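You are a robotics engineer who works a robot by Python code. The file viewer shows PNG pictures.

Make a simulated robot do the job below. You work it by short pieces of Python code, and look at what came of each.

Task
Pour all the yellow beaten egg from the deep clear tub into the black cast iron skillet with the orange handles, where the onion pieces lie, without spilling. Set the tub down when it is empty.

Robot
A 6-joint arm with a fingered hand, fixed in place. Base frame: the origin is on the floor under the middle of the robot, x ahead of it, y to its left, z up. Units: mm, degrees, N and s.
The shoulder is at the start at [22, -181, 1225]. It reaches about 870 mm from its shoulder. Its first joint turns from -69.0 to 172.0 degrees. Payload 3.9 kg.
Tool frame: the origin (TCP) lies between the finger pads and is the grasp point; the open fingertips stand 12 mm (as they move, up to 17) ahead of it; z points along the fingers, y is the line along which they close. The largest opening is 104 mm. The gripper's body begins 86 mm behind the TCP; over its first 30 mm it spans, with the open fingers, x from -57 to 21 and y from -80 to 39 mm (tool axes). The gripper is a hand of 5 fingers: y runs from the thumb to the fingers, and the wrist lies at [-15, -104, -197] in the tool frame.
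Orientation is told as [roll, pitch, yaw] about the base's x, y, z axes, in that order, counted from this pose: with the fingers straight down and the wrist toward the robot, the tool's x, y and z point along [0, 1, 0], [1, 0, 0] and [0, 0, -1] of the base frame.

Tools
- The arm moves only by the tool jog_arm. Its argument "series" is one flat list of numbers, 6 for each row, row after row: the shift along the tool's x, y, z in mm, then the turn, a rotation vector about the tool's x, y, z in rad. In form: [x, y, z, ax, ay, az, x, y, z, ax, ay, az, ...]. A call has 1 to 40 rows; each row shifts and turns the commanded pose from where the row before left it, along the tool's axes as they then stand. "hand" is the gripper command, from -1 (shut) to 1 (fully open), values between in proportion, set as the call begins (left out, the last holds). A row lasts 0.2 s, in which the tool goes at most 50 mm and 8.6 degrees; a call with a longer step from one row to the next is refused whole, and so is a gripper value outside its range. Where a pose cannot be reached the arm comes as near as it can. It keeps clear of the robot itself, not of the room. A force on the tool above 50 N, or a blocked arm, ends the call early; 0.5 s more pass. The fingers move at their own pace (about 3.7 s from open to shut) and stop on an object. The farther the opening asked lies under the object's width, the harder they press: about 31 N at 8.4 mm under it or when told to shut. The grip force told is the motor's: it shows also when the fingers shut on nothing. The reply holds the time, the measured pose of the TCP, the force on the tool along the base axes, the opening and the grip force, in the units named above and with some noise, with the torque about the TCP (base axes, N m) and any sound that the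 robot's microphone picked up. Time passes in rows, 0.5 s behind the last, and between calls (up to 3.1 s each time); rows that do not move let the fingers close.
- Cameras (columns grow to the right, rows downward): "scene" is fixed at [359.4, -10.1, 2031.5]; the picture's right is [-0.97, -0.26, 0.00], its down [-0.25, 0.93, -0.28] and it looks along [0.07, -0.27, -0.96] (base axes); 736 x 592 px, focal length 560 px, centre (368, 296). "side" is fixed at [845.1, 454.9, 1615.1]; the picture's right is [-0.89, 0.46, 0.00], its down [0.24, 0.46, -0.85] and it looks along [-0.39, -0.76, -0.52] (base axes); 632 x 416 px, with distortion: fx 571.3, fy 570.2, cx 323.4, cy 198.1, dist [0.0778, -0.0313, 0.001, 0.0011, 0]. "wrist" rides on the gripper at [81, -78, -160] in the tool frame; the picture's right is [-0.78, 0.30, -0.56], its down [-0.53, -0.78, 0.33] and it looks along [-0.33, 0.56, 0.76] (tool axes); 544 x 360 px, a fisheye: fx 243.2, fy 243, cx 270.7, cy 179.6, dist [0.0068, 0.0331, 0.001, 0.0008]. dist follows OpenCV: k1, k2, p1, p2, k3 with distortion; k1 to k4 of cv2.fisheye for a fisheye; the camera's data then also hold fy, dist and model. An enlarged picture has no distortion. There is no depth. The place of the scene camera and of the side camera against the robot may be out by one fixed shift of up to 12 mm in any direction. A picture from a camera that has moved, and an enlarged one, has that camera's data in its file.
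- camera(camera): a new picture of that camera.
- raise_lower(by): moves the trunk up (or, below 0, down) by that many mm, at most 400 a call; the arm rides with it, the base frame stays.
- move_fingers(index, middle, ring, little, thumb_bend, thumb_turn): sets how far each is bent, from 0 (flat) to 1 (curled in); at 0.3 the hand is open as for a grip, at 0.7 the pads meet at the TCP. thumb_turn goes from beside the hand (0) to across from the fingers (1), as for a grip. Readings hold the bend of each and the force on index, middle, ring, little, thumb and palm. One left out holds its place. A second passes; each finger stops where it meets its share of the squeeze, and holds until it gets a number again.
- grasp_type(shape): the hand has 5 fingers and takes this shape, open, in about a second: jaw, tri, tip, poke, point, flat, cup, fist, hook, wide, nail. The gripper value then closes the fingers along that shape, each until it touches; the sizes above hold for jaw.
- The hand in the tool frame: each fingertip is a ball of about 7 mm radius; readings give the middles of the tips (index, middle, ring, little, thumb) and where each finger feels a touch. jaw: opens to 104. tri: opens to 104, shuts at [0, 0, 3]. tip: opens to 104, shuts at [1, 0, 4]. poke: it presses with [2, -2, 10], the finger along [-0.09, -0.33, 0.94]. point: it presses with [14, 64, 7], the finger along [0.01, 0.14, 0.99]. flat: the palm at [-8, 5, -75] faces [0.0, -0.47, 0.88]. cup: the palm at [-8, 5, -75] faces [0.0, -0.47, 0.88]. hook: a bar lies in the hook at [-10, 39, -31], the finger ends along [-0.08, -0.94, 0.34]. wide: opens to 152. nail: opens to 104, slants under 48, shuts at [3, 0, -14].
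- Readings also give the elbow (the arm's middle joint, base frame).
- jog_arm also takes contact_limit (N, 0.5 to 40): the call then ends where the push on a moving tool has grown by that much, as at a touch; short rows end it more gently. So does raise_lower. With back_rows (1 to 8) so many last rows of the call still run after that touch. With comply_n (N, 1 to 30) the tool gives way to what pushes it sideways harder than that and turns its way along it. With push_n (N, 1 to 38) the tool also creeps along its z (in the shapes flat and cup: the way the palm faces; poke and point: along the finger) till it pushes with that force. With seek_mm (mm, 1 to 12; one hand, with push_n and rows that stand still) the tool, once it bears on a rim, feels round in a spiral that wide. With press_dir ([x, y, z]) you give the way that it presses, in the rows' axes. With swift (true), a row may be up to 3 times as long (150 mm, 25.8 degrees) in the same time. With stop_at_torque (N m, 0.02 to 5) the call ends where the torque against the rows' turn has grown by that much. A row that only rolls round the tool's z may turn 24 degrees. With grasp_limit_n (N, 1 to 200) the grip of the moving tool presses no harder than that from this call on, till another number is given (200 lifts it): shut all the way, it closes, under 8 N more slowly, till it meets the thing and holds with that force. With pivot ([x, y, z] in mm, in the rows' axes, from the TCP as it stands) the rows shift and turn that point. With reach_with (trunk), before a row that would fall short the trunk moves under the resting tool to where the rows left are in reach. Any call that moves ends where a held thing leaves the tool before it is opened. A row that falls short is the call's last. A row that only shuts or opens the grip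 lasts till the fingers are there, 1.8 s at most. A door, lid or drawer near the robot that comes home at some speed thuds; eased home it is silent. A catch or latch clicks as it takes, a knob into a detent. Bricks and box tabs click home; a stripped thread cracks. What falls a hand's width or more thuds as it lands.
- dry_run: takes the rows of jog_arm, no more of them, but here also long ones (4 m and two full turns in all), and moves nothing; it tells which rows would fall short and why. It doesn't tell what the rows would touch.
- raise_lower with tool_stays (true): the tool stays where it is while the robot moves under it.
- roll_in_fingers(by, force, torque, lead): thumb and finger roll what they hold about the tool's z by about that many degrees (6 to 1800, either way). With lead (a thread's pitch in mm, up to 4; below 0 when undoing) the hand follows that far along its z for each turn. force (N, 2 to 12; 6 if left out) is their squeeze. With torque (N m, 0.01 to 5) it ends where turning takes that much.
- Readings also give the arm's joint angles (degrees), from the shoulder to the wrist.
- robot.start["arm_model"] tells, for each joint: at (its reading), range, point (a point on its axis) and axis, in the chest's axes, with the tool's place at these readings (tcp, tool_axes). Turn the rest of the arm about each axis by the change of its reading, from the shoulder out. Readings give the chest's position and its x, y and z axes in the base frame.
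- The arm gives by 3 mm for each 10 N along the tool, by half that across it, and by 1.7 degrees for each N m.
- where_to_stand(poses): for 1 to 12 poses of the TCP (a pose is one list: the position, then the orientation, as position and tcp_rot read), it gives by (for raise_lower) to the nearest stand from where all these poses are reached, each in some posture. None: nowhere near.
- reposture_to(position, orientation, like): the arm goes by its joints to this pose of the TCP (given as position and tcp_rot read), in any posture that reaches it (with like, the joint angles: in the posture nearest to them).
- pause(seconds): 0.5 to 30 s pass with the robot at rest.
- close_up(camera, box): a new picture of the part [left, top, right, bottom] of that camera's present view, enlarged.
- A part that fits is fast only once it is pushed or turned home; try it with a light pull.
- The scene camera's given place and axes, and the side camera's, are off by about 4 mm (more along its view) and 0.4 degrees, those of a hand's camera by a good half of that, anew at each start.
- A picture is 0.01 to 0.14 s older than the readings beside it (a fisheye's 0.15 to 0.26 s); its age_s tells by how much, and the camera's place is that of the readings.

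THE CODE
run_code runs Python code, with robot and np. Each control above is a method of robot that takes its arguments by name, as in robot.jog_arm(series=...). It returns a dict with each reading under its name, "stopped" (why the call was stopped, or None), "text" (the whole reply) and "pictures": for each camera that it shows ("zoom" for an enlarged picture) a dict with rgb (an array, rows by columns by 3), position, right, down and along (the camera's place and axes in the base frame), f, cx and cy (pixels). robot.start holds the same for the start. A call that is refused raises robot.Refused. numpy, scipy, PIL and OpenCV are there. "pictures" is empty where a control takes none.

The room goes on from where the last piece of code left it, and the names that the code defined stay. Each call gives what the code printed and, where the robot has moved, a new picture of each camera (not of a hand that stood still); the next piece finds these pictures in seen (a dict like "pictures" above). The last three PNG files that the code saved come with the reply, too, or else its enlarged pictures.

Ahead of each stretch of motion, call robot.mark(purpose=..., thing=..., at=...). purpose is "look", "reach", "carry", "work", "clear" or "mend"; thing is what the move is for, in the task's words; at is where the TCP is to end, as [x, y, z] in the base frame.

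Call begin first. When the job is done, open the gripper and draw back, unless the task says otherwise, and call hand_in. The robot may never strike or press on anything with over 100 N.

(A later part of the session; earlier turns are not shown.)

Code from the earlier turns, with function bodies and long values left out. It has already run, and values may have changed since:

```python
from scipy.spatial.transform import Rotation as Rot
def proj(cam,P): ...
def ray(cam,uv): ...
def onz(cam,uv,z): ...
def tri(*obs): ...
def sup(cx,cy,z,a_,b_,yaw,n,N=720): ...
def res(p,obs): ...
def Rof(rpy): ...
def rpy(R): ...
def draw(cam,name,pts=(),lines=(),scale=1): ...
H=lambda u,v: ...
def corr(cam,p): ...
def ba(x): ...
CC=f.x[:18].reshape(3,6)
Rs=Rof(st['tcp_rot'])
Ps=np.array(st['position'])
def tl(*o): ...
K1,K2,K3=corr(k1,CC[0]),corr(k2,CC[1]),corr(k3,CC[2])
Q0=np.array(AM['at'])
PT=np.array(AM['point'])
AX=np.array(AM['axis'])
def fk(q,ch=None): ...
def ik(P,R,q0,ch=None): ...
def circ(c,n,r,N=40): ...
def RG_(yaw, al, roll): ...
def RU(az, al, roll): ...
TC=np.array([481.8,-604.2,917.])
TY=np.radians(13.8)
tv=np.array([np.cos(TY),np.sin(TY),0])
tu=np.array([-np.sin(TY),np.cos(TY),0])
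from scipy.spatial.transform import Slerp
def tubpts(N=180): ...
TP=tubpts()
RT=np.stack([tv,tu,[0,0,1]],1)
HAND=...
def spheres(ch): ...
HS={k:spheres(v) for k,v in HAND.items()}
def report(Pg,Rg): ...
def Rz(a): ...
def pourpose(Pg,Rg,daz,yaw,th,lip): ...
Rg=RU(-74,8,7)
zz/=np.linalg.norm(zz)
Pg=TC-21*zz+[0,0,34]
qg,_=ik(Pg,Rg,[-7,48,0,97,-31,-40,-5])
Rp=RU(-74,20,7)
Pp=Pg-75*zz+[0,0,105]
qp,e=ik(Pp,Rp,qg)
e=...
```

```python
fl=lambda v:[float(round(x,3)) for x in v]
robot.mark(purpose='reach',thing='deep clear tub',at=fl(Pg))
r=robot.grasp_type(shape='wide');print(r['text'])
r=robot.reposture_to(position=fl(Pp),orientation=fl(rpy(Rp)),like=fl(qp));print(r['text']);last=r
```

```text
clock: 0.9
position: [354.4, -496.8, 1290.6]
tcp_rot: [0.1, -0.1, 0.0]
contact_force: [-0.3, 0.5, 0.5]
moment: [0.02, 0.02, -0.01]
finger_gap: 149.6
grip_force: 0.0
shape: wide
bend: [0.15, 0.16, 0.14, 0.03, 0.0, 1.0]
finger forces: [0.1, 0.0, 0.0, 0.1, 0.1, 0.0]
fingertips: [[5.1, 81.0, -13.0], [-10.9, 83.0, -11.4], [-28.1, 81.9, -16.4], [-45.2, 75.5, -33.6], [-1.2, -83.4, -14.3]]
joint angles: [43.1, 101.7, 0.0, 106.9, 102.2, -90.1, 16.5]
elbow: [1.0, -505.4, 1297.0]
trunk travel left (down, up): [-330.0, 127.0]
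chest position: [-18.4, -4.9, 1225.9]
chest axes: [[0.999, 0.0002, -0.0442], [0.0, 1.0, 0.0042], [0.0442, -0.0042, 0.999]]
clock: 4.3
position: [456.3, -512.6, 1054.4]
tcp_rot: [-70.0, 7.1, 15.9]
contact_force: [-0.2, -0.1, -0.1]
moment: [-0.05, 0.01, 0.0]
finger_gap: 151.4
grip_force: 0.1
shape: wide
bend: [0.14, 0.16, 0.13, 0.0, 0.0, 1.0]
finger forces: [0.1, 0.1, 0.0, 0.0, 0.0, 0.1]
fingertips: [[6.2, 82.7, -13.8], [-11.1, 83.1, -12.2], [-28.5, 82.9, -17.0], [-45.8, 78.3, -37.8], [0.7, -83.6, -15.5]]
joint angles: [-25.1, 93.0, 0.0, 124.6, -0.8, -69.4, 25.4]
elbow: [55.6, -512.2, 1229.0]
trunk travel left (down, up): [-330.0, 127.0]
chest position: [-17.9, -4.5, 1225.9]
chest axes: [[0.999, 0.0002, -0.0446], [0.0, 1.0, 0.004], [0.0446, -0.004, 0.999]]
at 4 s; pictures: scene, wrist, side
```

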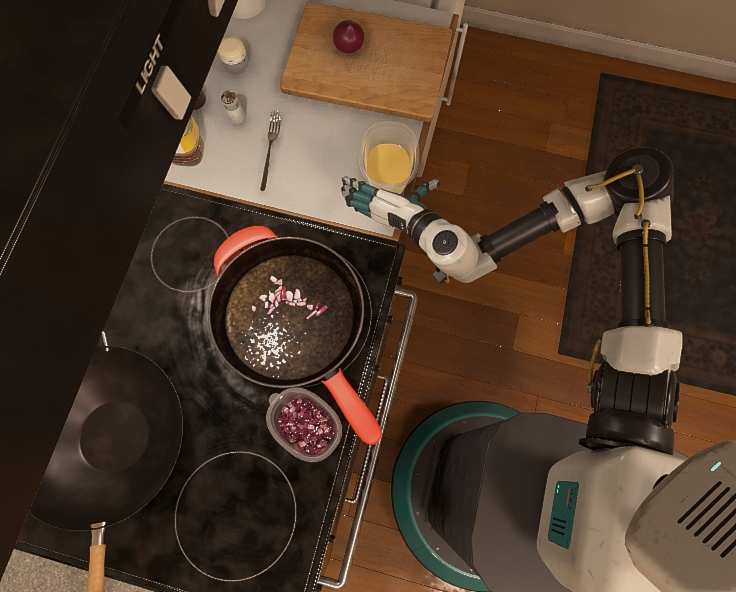

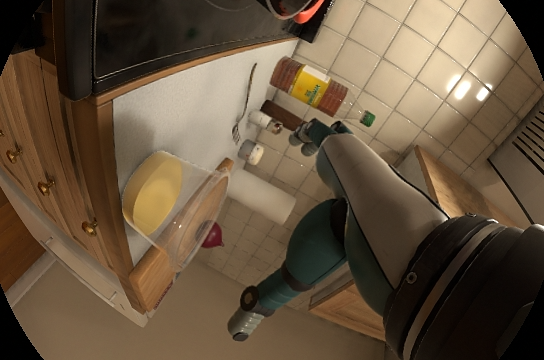

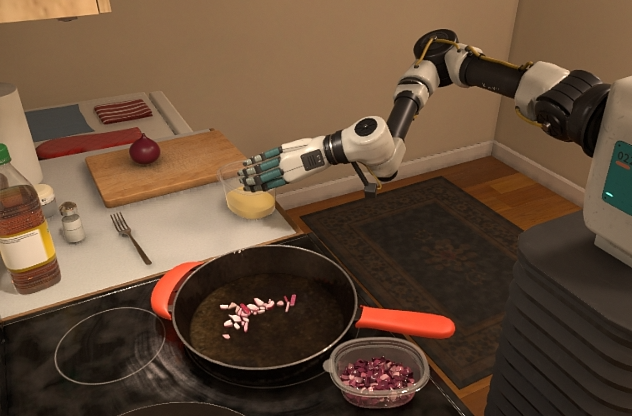

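```python
def chest(r): return (np.array(r['chest position']),np.array(r['chest axes']).T)
def pose(r): return np.array(r['position']),Rof(r['tcp_rot'])
def tublines(C=TC,R=RT):
    return [sup(0,0,h,a_,b_,0,2.5,120)[list(range(120))+[0]]@R.T+C for h,a_,b_ in((0,46,58),(18.3,47,60),(77.5,62.4,78.4))]
w=robot.close_up(camera='wrist',box=[100,130,260,290])['pictures']['zoom']
draw(w,'w.png',lines=tublines(),scale=2)
w2=robot.close_up(camera='scene',box=[330,115,500,295])['pictures']['zoom']
P,R=pose(last);tp=np.array(last['fingertips'])@R.T+P
draw(corr(w2,CC[0]),'w2.png',pts=tp,scale=1.5)
w3=robot.close_up(camera='side',box=[210,105,420,230])['pictures']['zoom']
draw(corr(w3,CC[1]),'w3.png',pts=tp,scale=1.5)
CH=chest(last);q=np.array(last['joint angles']);print(fk(q)[0])
sl=Slerp([0,1],Rot.from_matrix([Rp,Rg]))
for s in np.linspace(0,1,6):
    q,e=ik(Pp*(1-s)+Pg*s,sl(s).as_matrix(),q);print(round(s,1),q.round(0),round(e,1))
qgu=q.copy()
for dz in(0,85):
  ch=(CH[0]+[0,0,dz],CH[1])
  for yaw in (50,65):
    print(dz,yaw)
    P1,R1=pourpose(Pg,Rg,-118,yaw,20,[595,-265,1065])
    sl=Slerp([0,1],Rot.from_matrix([Rg,R1]));q=qgu.copy()
    for s in np.linspace(0,1,11):
        q,e=ik((Pg+[0,0,85])*(1-s)+P1*s+[100*s*(1-s),0,0],sl(s).as_matrix(),q,ch)
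        if round(s*10)%2==0: print(round(s,1),q.round(0),round(e,1))
    for th in range(30,141,10):
        P,R=pourpose(Pg,Rg,-118,yaw,th,[595,-265,max(1010,1085-th)])
        q,e=ik(P,R,q,ch)
        if th%20: print(th,q.round(0),round(e,1),P.round(0),fk(q,ch)[2][3].round(0))
```

```text
[ 456.46 -508.09 1057.87]
0.0 [-25.  92.   0. 124.  -1. -69.  24.] 0.0
0.2 [-31.  95.   0. 119.  -7. -66.  32.] 0.0
0.4 [-39. 100.   0. 115. -12. -64.  41.] 0.0
0.6 [-46. 105.   0. 109. -16. -65.  51.] 0.0
0.8 [-54. 110.   0. 104. -18. -66.  60.] 0.0
1.0 [-62. 115.   0.  98. -19. -67.  68.] 0.0
0 50
0.0 [-36.  97.   0. 107. -19. -59.  38.] 0.0
0.2 [-39. 105.   0. 113. -19. -59.  46.] 0.0
0.4 [-41. 115.   0. 118. -22. -58.  56.] 0.0
0.6 [-43. 125.   0. 121. -26. -57.  68.] 0.0
0.8 [-44. 136.   0. 123. -31. -58.  81.] 0.0
1.0 [-45. 147.   0. 124. -38. -60.  95.] 5.2
30 [-42. 146.   0. 123. -40. -55. 106.] 0.0 [ 534. -184. 1058.] [ 237. -365. 1400.]
50 [-37. 140.   0. 118. -53. -43. 133.] 0.0 [ 537. -190. 1072.] [ 207. -394. 1401.]
70 [-35. 136.   0. 109. -72. -38. 170.] 0.0 [ 544. -207. 1081.] [ 191. -411. 1396.]
90 [-32. 127.   0. 112. -65. -37. 172.] 41.0 [ 554. -232. 1097.] [ 161. -444. 1373.]
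110 [-19. 105.   0. 114. -60. -17. 172.] 77.6 [ 566. -262. 1107.] [  83. -500. 1296.]
130 [ 25.  44.   0.  79. -63.  46. 150.] 0.0 [ 579. -294. 1106.] [ 139. -410. 1015.]
0 65
0.0 [-36.  97.   0. 107. -19. -59.  38.] 0.0
0.2 [-34.  97.   0. 113. -22. -52.  39.] 0.0
0.4 [-35. 101.   0. 117. -28. -45.  46.] 0.0
0.6 [-36. 108.   0. 118. -39. -39.  60.] 0.0
0.8 [-38. 119.   0. 117. -55. -37.  84.] 0.0
1.0 [-40. 133.   0. 117. -68. -43. 105.] 0.0
30 [-37. 133.   0. 115. -75. -39. 123.] 0.0 [ 515. -202. 1058.] [ 188. -424. 1380.]
50 [-33. 134.   0. 109. -92. -37. 163.] 0.0 [ 520. -208. 1072.] [ 180. -418. 1395.]
70 [-34. 131.   0. 108. -87. -40. 172.] 35.1 [ 530. -222. 1081.] [ 177. -430. 1381.]
90 [-31. 124.   0. 112. -75. -35. 172.] 82.5 [ 547. -244. 1097.] [ 148. -456. 1363.]
110 [ 34.  41.   0.  74. -69.  65. 133.] 0.0 [ 566. -270. 1107.] [ 177. -398. 1027.]
130 [ 40.  38.   0.  58. -64.  71. 141.] 0.0 [ 587. -297. 1106.] [ 203. -384. 1035.]
85 50
0.0 [-62. 115.   0.  98. -19. -67.  68.] 0.0
0.2 [-60. 120.   0. 104. -23. -67.  71.] 0.0
0.4 [-60. 127.   0. 109. -27. -67.  76.] 0.0
0.6 [-60. 135.   0. 113. -30. -67.  83.] 0.0
0.8 [-61. 144.   0. 115. -34. -69.  91.] 0.0
1.0 [-59. 147.   0. 116. -46. -66.  99.] 22.3
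30 [-57. 147.   0. 116. -47. -64. 110.] 13.9 [ 534. -184. 1058.] [ 277. -361. 1425.]
50 [-54. 145.   0. 112. -53. -57. 134.] 0.0 [ 537. -190. 1072.] [ 265. -370. 1437.]
70 [-52. 140.   0. 104. -68. -52. 165.] 0.0 [ 544. -207. 1081.] [ 246. -392. 1435.]
90 [-49. 134.   0. 107. -64. -52. 172.] 41.6 [ 554. -232. 1097.] [ 222. -418. 1429.]
110 [-41. 122.   0. 113. -57. -42. 172.] 91.3 [ 566. -262. 1107.] [ 165. -461. 1418.]
130 [ 20.  38.   0.  73. -58.  47. 135.] 0.0 [ 579. -294. 1106.] [ 128. -384. 1069.]
85 65
0.0 [-62. 115.   0.  98. -19. -67.  68.] 0.0
0.2 [-59. 116.   0. 104. -29. -63.  70.] 0.0
0.4 [-57. 119.   0. 107. -38. -58.  75.] 0.0
0.6 [-56. 124.   0. 109. -48. -55.  83.] 0.0
0.8 [-57. 131.   0. 110. -58. -55.  94.] 0.0
1.0 [-58. 141.   0. 110. -66. -59. 105.] 0.0
30 [-55. 140.   0. 109. -71. -55. 119.] 0.0 [ 515. -202. 1058.] [ 252. -394. 1420.]
50 [-51. 138.   0. 103. -84. -50. 152.] 0.0 [ 520. -208. 1072.] [ 238. -401. 1434.]
70 [-51. 137.   0. 100. -86. -53. 172.] 23.0 [ 530. -222. 1081.] [ 235. -407. 1429.]
90 [-49. 132.   0. 105. -76. -51. 172.] 78.1 [ 547. -244. 1097.] [ 214. -427. 1425.]
110 [-39. 121.   0. 112. -65. -37. 172.] 129.6 [ 566. -270. 1107.] [ 157. -465. 1417.]
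130 [ 36.  34.   0.  50. -62.  73. 129.] 0.0 [ 587. -297. 1106.] [ 197. -367. 1098.]
at 4 s; pictures: w.png, w2.png, w3.png
```

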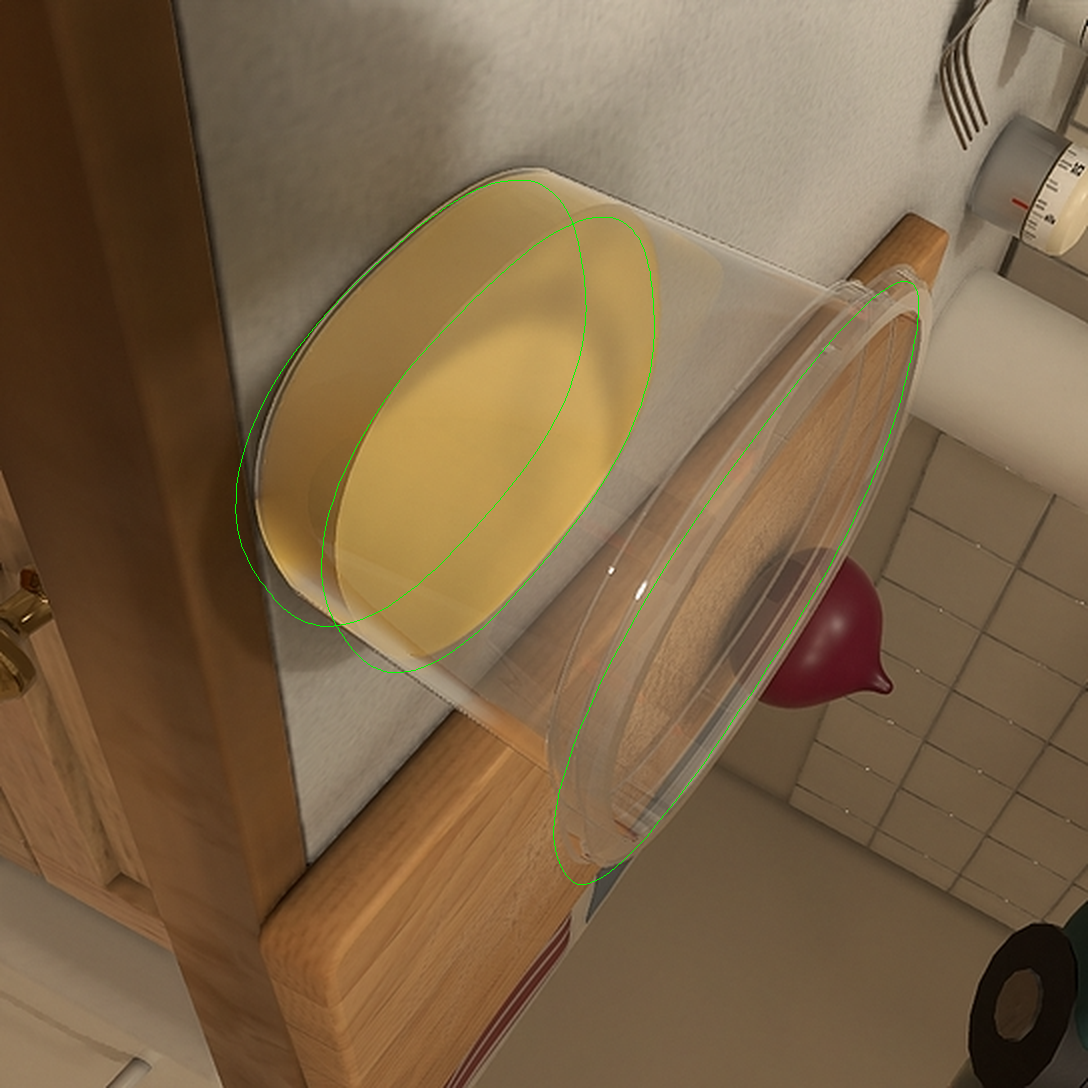

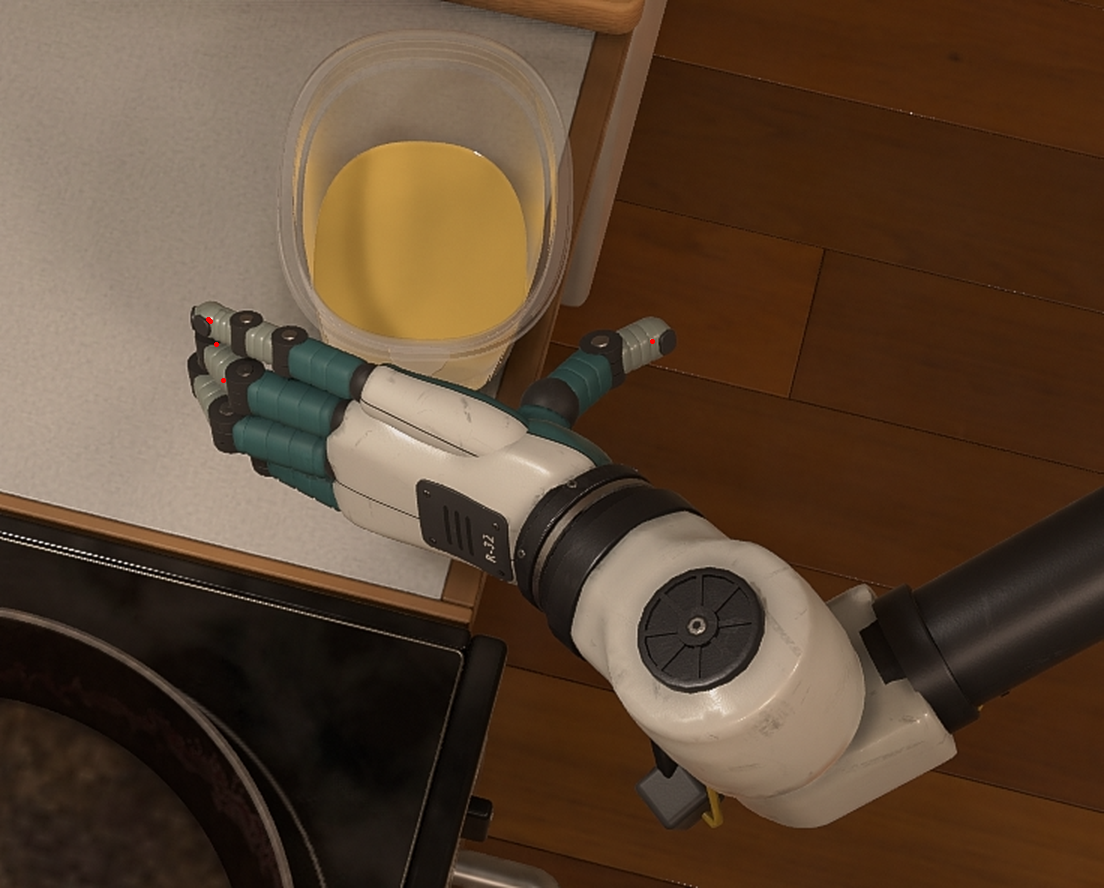

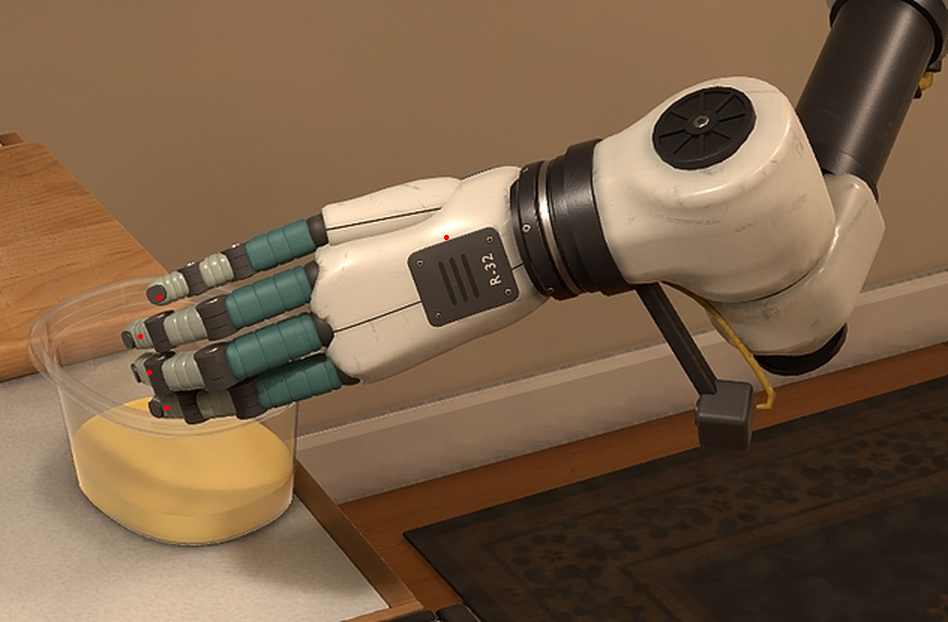

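```python
def rows(P0,R0_,poses):
    out=[]
    for P,R in poses:
        out+=list(R0_.T@(P-P0))+list(Rot.from_matrix(R0_.T@R).as_rotvec());P0,R0_=P,R
    return [float(x) for x in out]
Pc,Rc=pose(last)
for yaw in (50,65):
    poses=[(Pg,Rg),(Pg+[0,0,85],Rg)]+[pourpose(Pg,Rg,-118,yaw,th,[595,-265,max(1010,1085-th)]) for th in range(20,141,20)]
    print(yaw,robot.dry_run(series=rows(Pc,Rc,poses))['text'])
    print(robot.where_to_stand(poses=[fl(np.r_[P,rpy(R)]) for P,R in poses])['text'])
# survey of pours with the elbow high
import itertools,time
t0=time.time()
for daz,yaw in itertools.product((-76,-100,-120,-140,-165),(20,35,50,70)):
    d=np.radians(daz+yaw);lip=np.array([600,-290,0.])
    q=np.array([-44,136,0,120,-31,-58,81.]);es=[];qs=[]
    for th in range(30,126,19):
        P,R=pourpose(Pg,Rg,daz,yaw,th,lip+[0,0,max(1015,1085-th)])
        q,e=ik(P,R,q);es.append(round(e));qs.append(q)
        if e>10:break
    if max(es)<=10:print(daz,yaw,es,qs[0].round(),qs[3].round(),qs[-1].round())
print(time.time()-t0)
```

```text
50 would fall short: row 3, 6, 7, 8, 9 (row 3: joint 2 at its end (1 is at the shoulder); short by 11.0 mm and 1.0 degrees; another posture of the arm reaches the last pose; with reach_with the robot looks for a place from which the rows are in reach)
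fingertips at the last pose, as now bent (base frame): [[646.0, -329.0, 1157.0], [653.0, -336.0, 1144.0], [659.0, -348.0, 1132.0], [654.0, -375.0, 1123.0], [509.0, -308.0, 1063.0]]
by: 0.0
65 would fall short: row 5, 6, 7, 8, 9 (row 5: joint 6 at its end (1 is at the shoulder); short by 5.0 mm and 5.0 degrees; another posture of the arm reaches the last pose; with reach_with the robot looks for a place from which the rows are in reach)
fingertips at the last pose, as now bent (base frame): [[661.0, -313.0, 1157.0], [670.0, -319.0, 1144.0], [678.0, -329.0, 1132.0], [680.0, -356.0, 1123.0], [524.0, -329.0, 1063.0]]
by: 0.0
0.5802404880523682
at 4 s; pictures: scene, wrist, side
```

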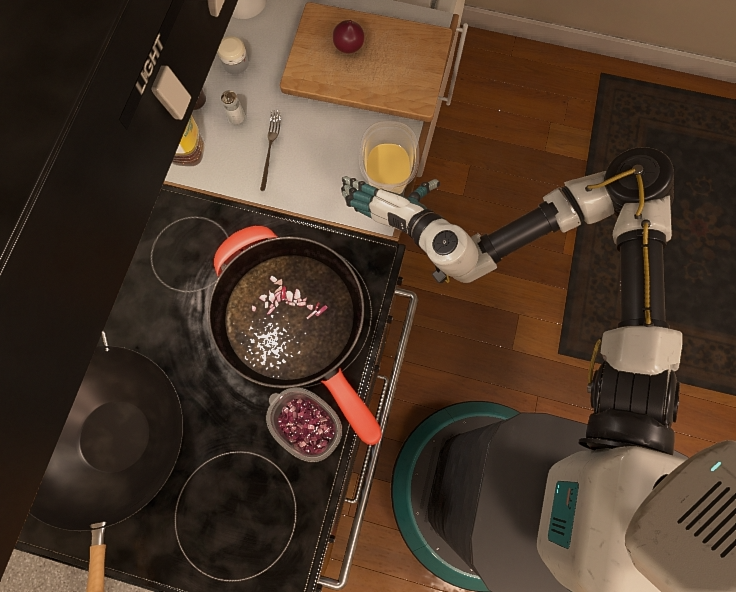

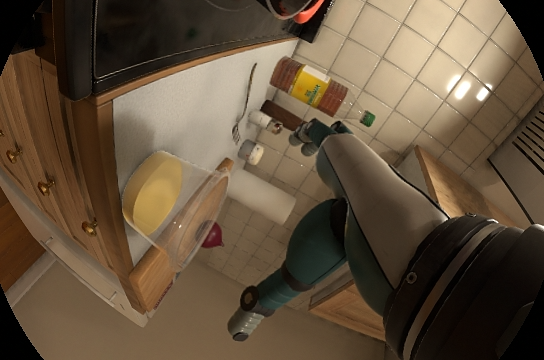

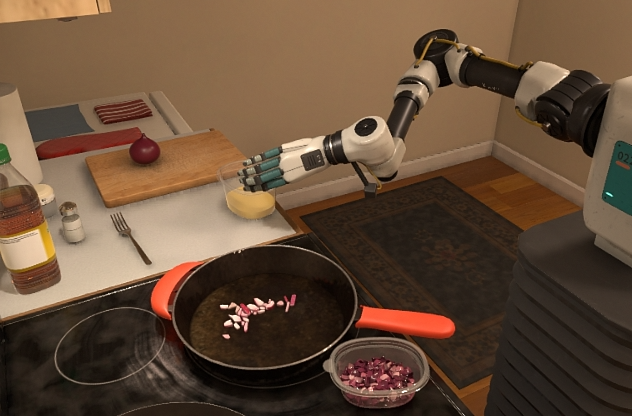

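```python
tail=[(Pg,Rg),(Pg+[0,0,85],Rg),(Pg+[70,120,90],Rz(12)@Rg)]+[pourpose(Pg,Rg,-118,58,th,[600,-265,max(1010,1085-th)]) for th in range(20,141,20)]
def fold(P,R):
    # distance of the wrist inside the shoulder fold (mm, below 0: out of reach)
    w=CH[1].T@(P+R@[-15,-104,-197]-CH[0])-PT[1];D=np.linalg.norm(w)
    from scipy.optimize import brentq
    def wv(e):
        q=Q0.copy();q[3]=e;return fk(q,(np.zeros(3),np.eye(3)))[2][5]-PT[1]
    e=brentq(lambda e:np.linalg.norm(wv(e))-D,25,170);v=wv(e);a=AX[1]/np.linalg.norm(AX[1])
    return np.linalg.norm(v-a*(v@a))-w@AX[0]
print(fold(Pc,Rc),fold(Pg,Rg))
for fw in (10,20,30,40):
  for dx in (0,-8):
    Pa=Pc+[dx,-fw,-3];Pb=Pg-45*zz+[0,0,55];Rb=RU(-74,14,7)
    print(fw,dx,round(fold(Pa,Rc),1),round(fold(Pb,Rb),1),robot.dry_run(series=rows(Pc,Rc,[(Pa,Rc),(Pb,Rb)]+tail))['text'].split('\n')[0][:150])
```

```text
-4.0409047145985255 45.59415708255622
10 0 -7.9 11.5 would fall short: row 9, 10, 11, 12 (row 9: joint 6 at its end (1 is at the shoulder); short by 23.0 mm and 17.0 degrees; another posture of the arm r
10 -8 -14.6 11.5 would fall short: row 9, 10, 11, 12 (row 9: joint 6 at its end (1 is at the shoulder); short by 23.0 mm and 17.0 degrees; another posture of the arm r
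20 0 -12.2 11.5 would fall short: row 9, 10, 11, 12 (row 9: joint 6 at its end (1 is at the shoulder); short by 23.0 mm and 17.0 degrees; another posture of the arm r
20 -8 -18.9 11.5 would fall short: row 1 (row 1: the arm can't take that pose from this posture; short by 4.0 mm and 0.0 degrees; another posture of the arm reaches th
30 0 -16.1 11.5 every row is in reach
30 -8 -22.8 11.5 would fall short: row 1 (row 1: the arm can't take that pose from this posture; short by 12.0 mm and 0.0 degrees; another posture of the arm reaches t
40 0 -19.8 11.5 would fall short: row 1 (row 1: the arm can't take that pose from this posture; short by 11.0 mm and 0.0 degrees; another posture of the arm reaches t
40 -8 -26.5 11.5 would fall short: row 1 (row 1: the arm can't take that pose from this posture; short by 20.0 mm and 0.0 degrees; another posture of the arm reaches t
at 4 s; pictures: scene, wrist, side
```

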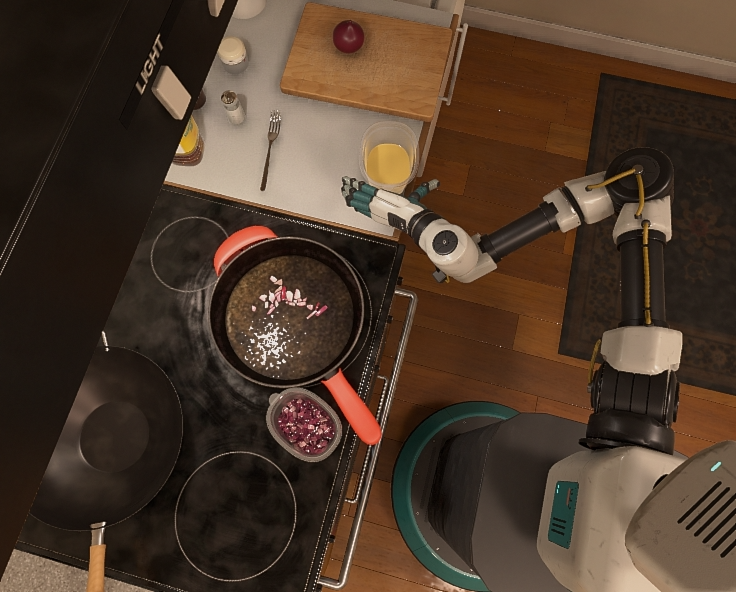

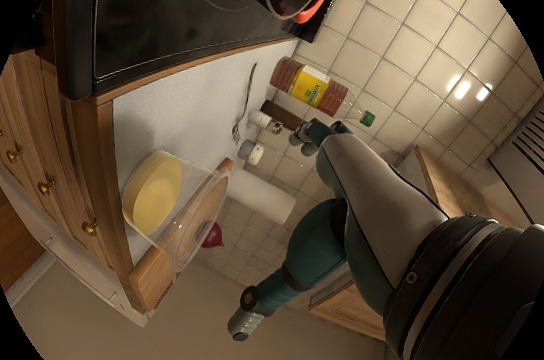

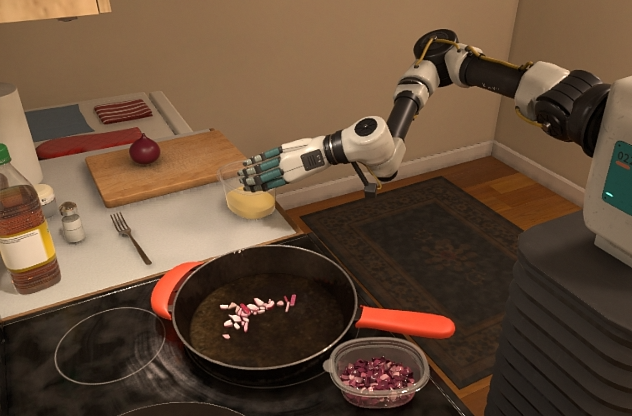

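```python
def lin(Pa,Ra,Pb,Rb,n):
    sl=Slerp([0,1],Rot.from_matrix([Ra,Rb]))
    return [(Pa*(1-s)+Pb*s,sl(s).as_matrix()) for s in np.linspace(0,1,n+1)[1:]]
tail2=[(Pg,Rg),(Pg+[0,0,-120],Rg)]
for fw,dz in itertools.product((24,27,30,33),(0,-3)):
    Pa=Pc+[0,-fw,dz]
    head=lin(Pc,Rc,Pa,Rc,3)+lin(Pa,Rc,Pb,Rb,4)
    print(fw,dz,robot.dry_run(series=rows(Pc,Rc,head+tail))['text'].split('\n')[0][:130],'|',robot.dry_run(series=rows(Pc,Rc,head+tail2))['text'].split('\n')[0][:90])
```

```text
24 0 would fall short: row 14, 15, 16, 17 (row 14: joint 6 at its end (1 is at the shoulder); short by 23.0 mm and 17.0 degrees; anothe | would fall short: row 9 (row 9: joint 1 at its end (1 is at the shoulder); short by 99.0 m
24 -3 would fall short: row 14, 15, 16, 17 (row 14: joint 6 at its end (1 is at the shoulder); short by 23.0 mm and 17.0 degrees; anothe | would fall short: row 9 (row 9: joint 1 at its end (1 is at the shoulder); short by 99.0 m
27 0 every row is in reach | every row is in reach
27 -3 would fall short: row 14, 15, 16, 17 (row 14: joint 6 at its end (1 is at the shoulder); short by 23.0 mm and 17.0 degrees; anothe | would fall short: row 9 (row 9: joint 1 at its end (1 is at the shoulder); short by 99.0 m
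30 0 every row is in reach | every row is in reach
30 -3 every row is in reach | every row is in reach
33 0 would fall short: row 3 (row 3: the arm can't take that pose from this posture; short by 6.0 mm and 0.0 degrees; another posture o | would fall short: row 3 (row 3: the arm can't take that pose from this posture; short by 6
33 -3 would fall short: row 3 (row 3: the arm can't take that pose from this posture; short by 5.0 mm and 0.0 degrees; another posture o | would fall short: row 3 (row 3: the arm can't take that pose from this posture; short by 5
at 4 s; pictures: scene, wrist, side
```

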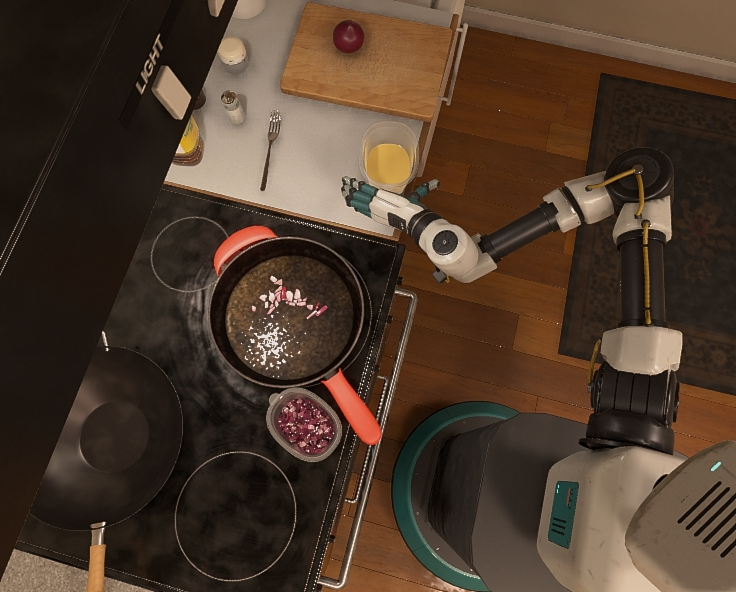

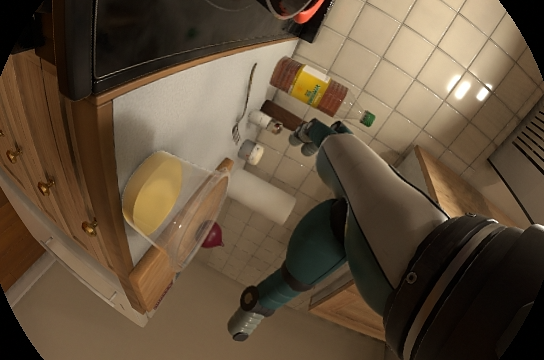

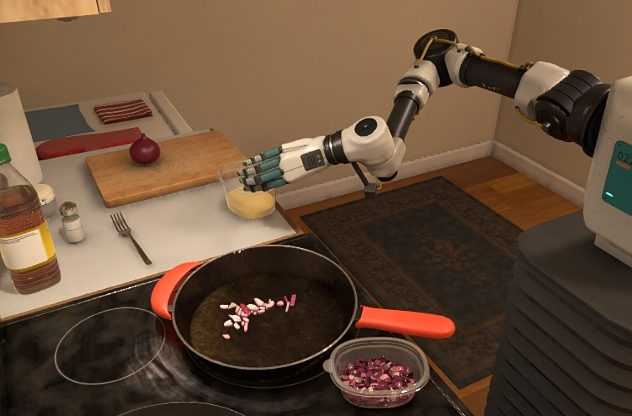

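```python
Pa=Pc+[0,-30,0]
head=lin(Pc,Rc,Pa,Rc,3)+lin(Pa,Rc,Pb,Rb,4)
robot.mark(purpose='reach',thing='deep clear tub',at=fl(Pg))
last=robot.jog_arm(series=rows(Pc,Rc,head));print(last['text']);print(Pb,rpy(Rb))
```

```text
clock: 6.7
position: [464.3, -540.8, 1007.7]
tcp_rot: [-75.8, 6.8, 16.2]
contact_force: [-0.2, 0.7, 1.2]
moment: [0.0, -0.02, -0.01]
finger_gap: 151.4
grip_force: 0.0
shape: wide
bend: [0.14, 0.16, 0.13, 0.0, 0.0, 1.0]
finger forces: [0.0, 0.1, 0.1, 0.0, 0.0, 0.1]
fingertips: [[6.2, 82.7, -13.8], [-11.1, 83.1, -12.2], [-28.5, 82.9, -17.0], [-45.8, 78.3, -37.8], [0.7, -83.6, -15.5]]
joint angles: [-4.3, 48.0, 0.0, 113.6, -18.0, -59.5, -17.5]
elbow: [26.4, -427.1, 1001.2]
joints allow a turn about the tool's z of: [190.0, -140.0]
trunk travel left (down, up): [-330.0, 127.0]
chest position: [-17.8, -4.8, 1226.0]
chest axes: [[0.999, 0.0002, -0.0446], [0.0, 1.0, 0.0036], [0.0446, -0.0036, 0.999]]
[ 464.7  -540.45 1006.  ] [-76.   7.  16.]
at 7 s; pictures: scene, wrist, side
```

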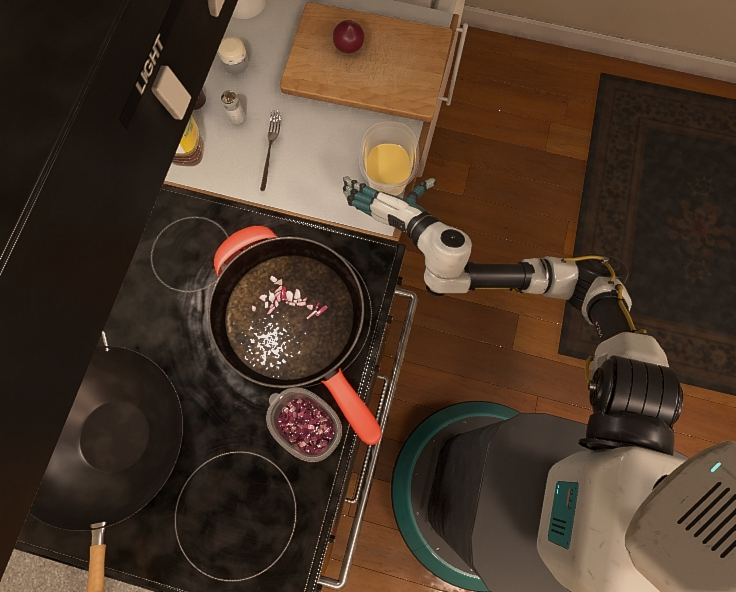

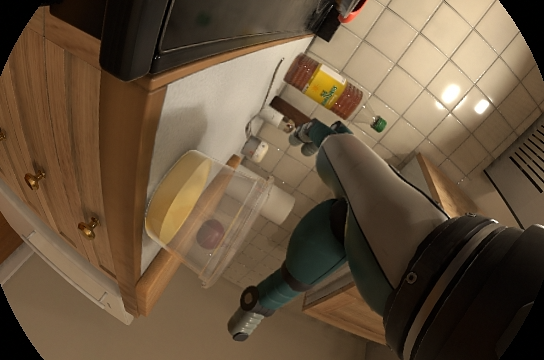

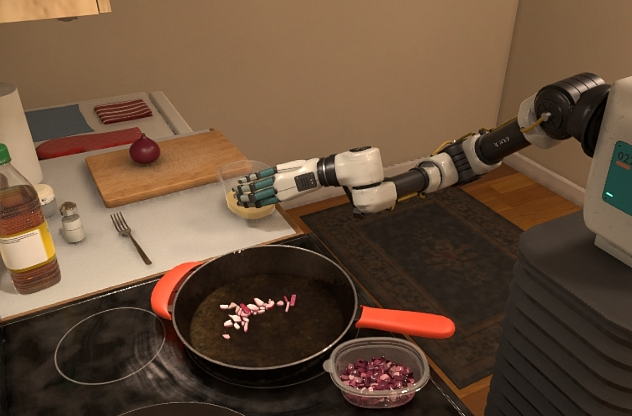

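```python
Pc,Rc=pose(last);CH=chest(last);tp=np.array(last['fingertips'])@Rc.T+Pc
wb=robot.close_up(camera='wrist',box=[125,125,305,305])['pictures']['zoom']
def wcorr(cam,R):
    M=R@Rs.T
    return corr(cam,np.r_[M@CC[2,:3],M@CC[2,3:]])
draw(wcorr(wb,Rc),'w.png',lines=tublines(),pts=tp,scale=2)
w2b=corr(robot.close_up(camera='scene',box=[335,115,465,245])['pictures']['zoom'],CC[0])
draw(w2b,'w2.png',pts=tp,scale=1.5)
w3b=corr(robot.close_up(camera='side',box=[210,140,390,230])['pictures']['zoom'],CC[1])
draw(w3b,'w3.png',pts=tp,scale=1.5)
Pq,Rq=np.array([456.3,-512.6,1054.4]),Rof([-70,7.1,15.9])
W2,W3=corr(w2,CC[0]),corr(w3,CC[1])
for n,u,v in [('lMCP',(368,385),(322,228)),('lPIP',(288,346),(240,262)),('lDIP',(245,328),(192,278)),('rMCP',(345,420),(315,281)),('palm top edge',(378,366),(323,206)),('cam',(670,798),(724,415))]:
    p,e=tri((W2,np.array(u)/1.5),(W3,np.array(v)/1.5));print(n,((p-Pq)@Rq).round(1),e)
```

```text
lMCP [-51.4  18.3 -82.7] [0.3, 0.3]
lPIP [-48.9  47.8 -58. ] [0.7, 0.7]
lDIP [-48.7  64.6 -45.7] [0.0, 0.0]
rMCP [-31.9  28.8 -79.6] [0.1, 0.1]
palm top edge [-59.5  13.8 -82.1] [0.2, 0.2]
cam [  79.   -81.5 -175. ] [0.0, 0.0]
at 7 s; pictures: w.png, w2.png, w3.png
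```

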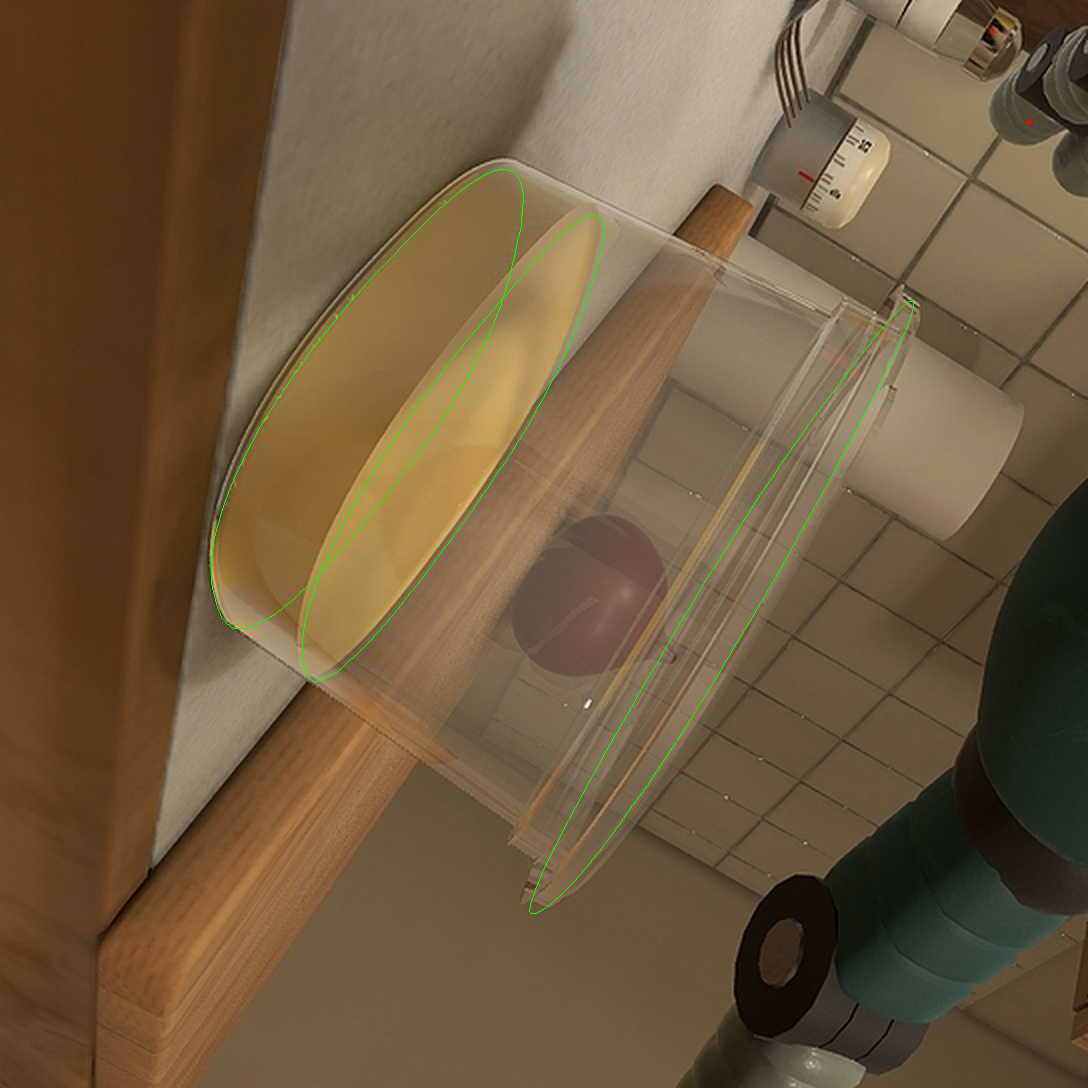

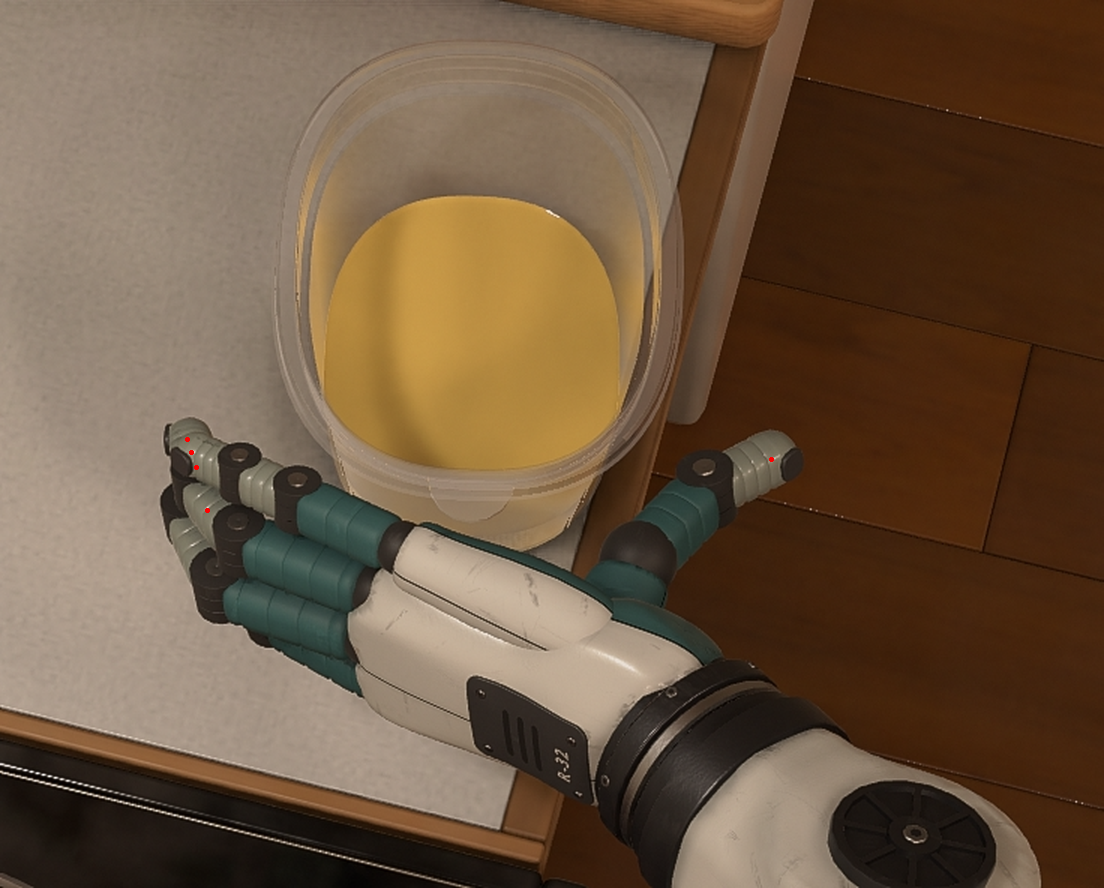

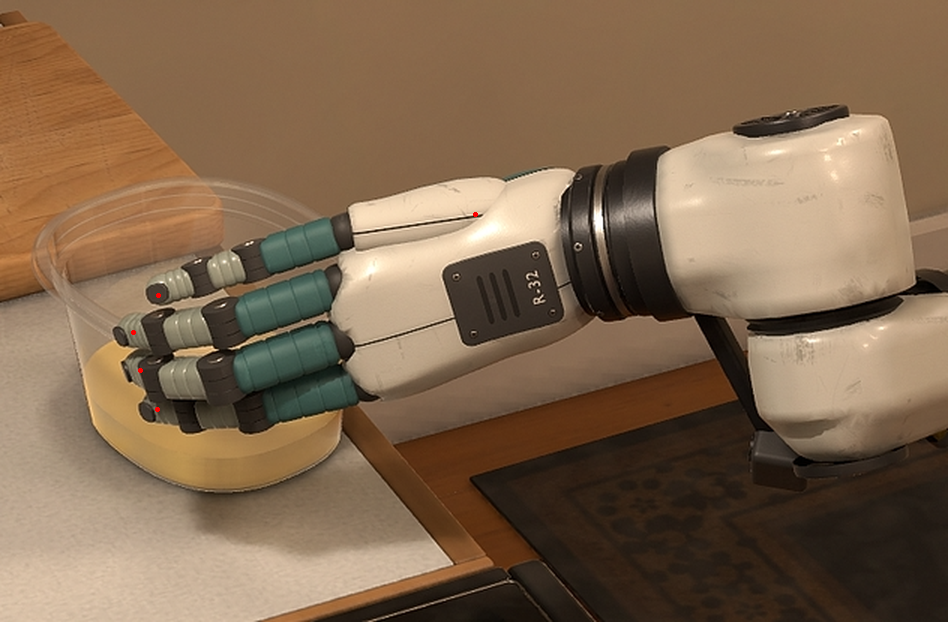

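```python
TC=np.array([482.6,-604.0,917.]);Pg=TC-21*zz+[0,0,34]
def bez(ps,s):
    ps=[np.array(p,float) for p in ps]
    while len(ps)>1: ps=[p*(1-s)+q*s for p,q in zip(ps[:-1],ps[1:])]
    return ps[0]
ease=lambda s:s*s*(3-2*s)
sl=Slerp([0,1],Rot.from_matrix([Rc,Rg]))
poses=[(bez([Pc,Pg-32*zz+[0,0,5],Pg],s),sl(s).as_matrix()) for s in ease(np.linspace(0,1,10)[1:])]
last=robot.jog_arm(series=rows(Pc,Rc,poses),grasp_limit_n=18);print(last['text']);print(Pg,rpy(Rg))
Pc,Rc=pose(last);tp=np.array(last['fingertips'])@Rc.T+Pc
wb=robot.close_up(camera='wrist',box=[200,110,420,350])['pictures']['zoom']
draw(wcorr(wb,Rc),'w.png',lines=tublines(),pts=tp,scale=1.5)
w2b=corr(robot.close_up(camera='scene',box=[335,115,465,245])['pictures']['zoom'],CC[0])
draw(w2b,'w2.png',pts=tp,lines=tublines()[2:],scale=1.5)
w3b=corr(robot.close_up(camera='side',box=[195,145,345,235])['pictures']['zoom'],CC[1])
draw(w3b,'w3.png',pts=tp,scale=1.5)
```

```text
clock: 8.9
position: [478.6, -581.9, 952.0]
tcp_rot: [-82.0, 7.0, 15.7]
contact_force: [0.0, -0.1, 0.5]
moment: [-0.03, 0.02, 0.0]
finger_gap: 151.4
grip_force: 0.0
shape: wide
bend: [0.14, 0.16, 0.13, 0.0, 0.0, 1.0]
finger forces: [0.1, 0.0, 0.0, 0.1, 0.0, 0.0]
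fingertips: [[6.2, 82.7, -13.8], [-11.1, 83.1, -12.2], [-28.5, 82.9, -17.0], [-45.8, 78.3, -37.8], [0.7, -83.6, -15.5]]
joint angles: [-3.9, 43.1, 0.0, 96.3, -33.8, -42.7, -9.5]
elbow: [20.6, -406.9, 980.8]
joints allow a turn about the tool's z of: [160.0, -170.0]
trunk travel left (down, up): [-330.0, 127.0]
chest position: [-17.7, -4.9, 1226.0]
chest axes: [[0.999, 0.0002, -0.0447], [0.0, 1.0, 0.0037], [0.0447, -0.0037, 0.999]]
[ 477.16 -583.72  951.  ] [-82.   7.  16.]
at 9 s; pictures: scene, wrist, side, w.png, w2.png, w3.png
```

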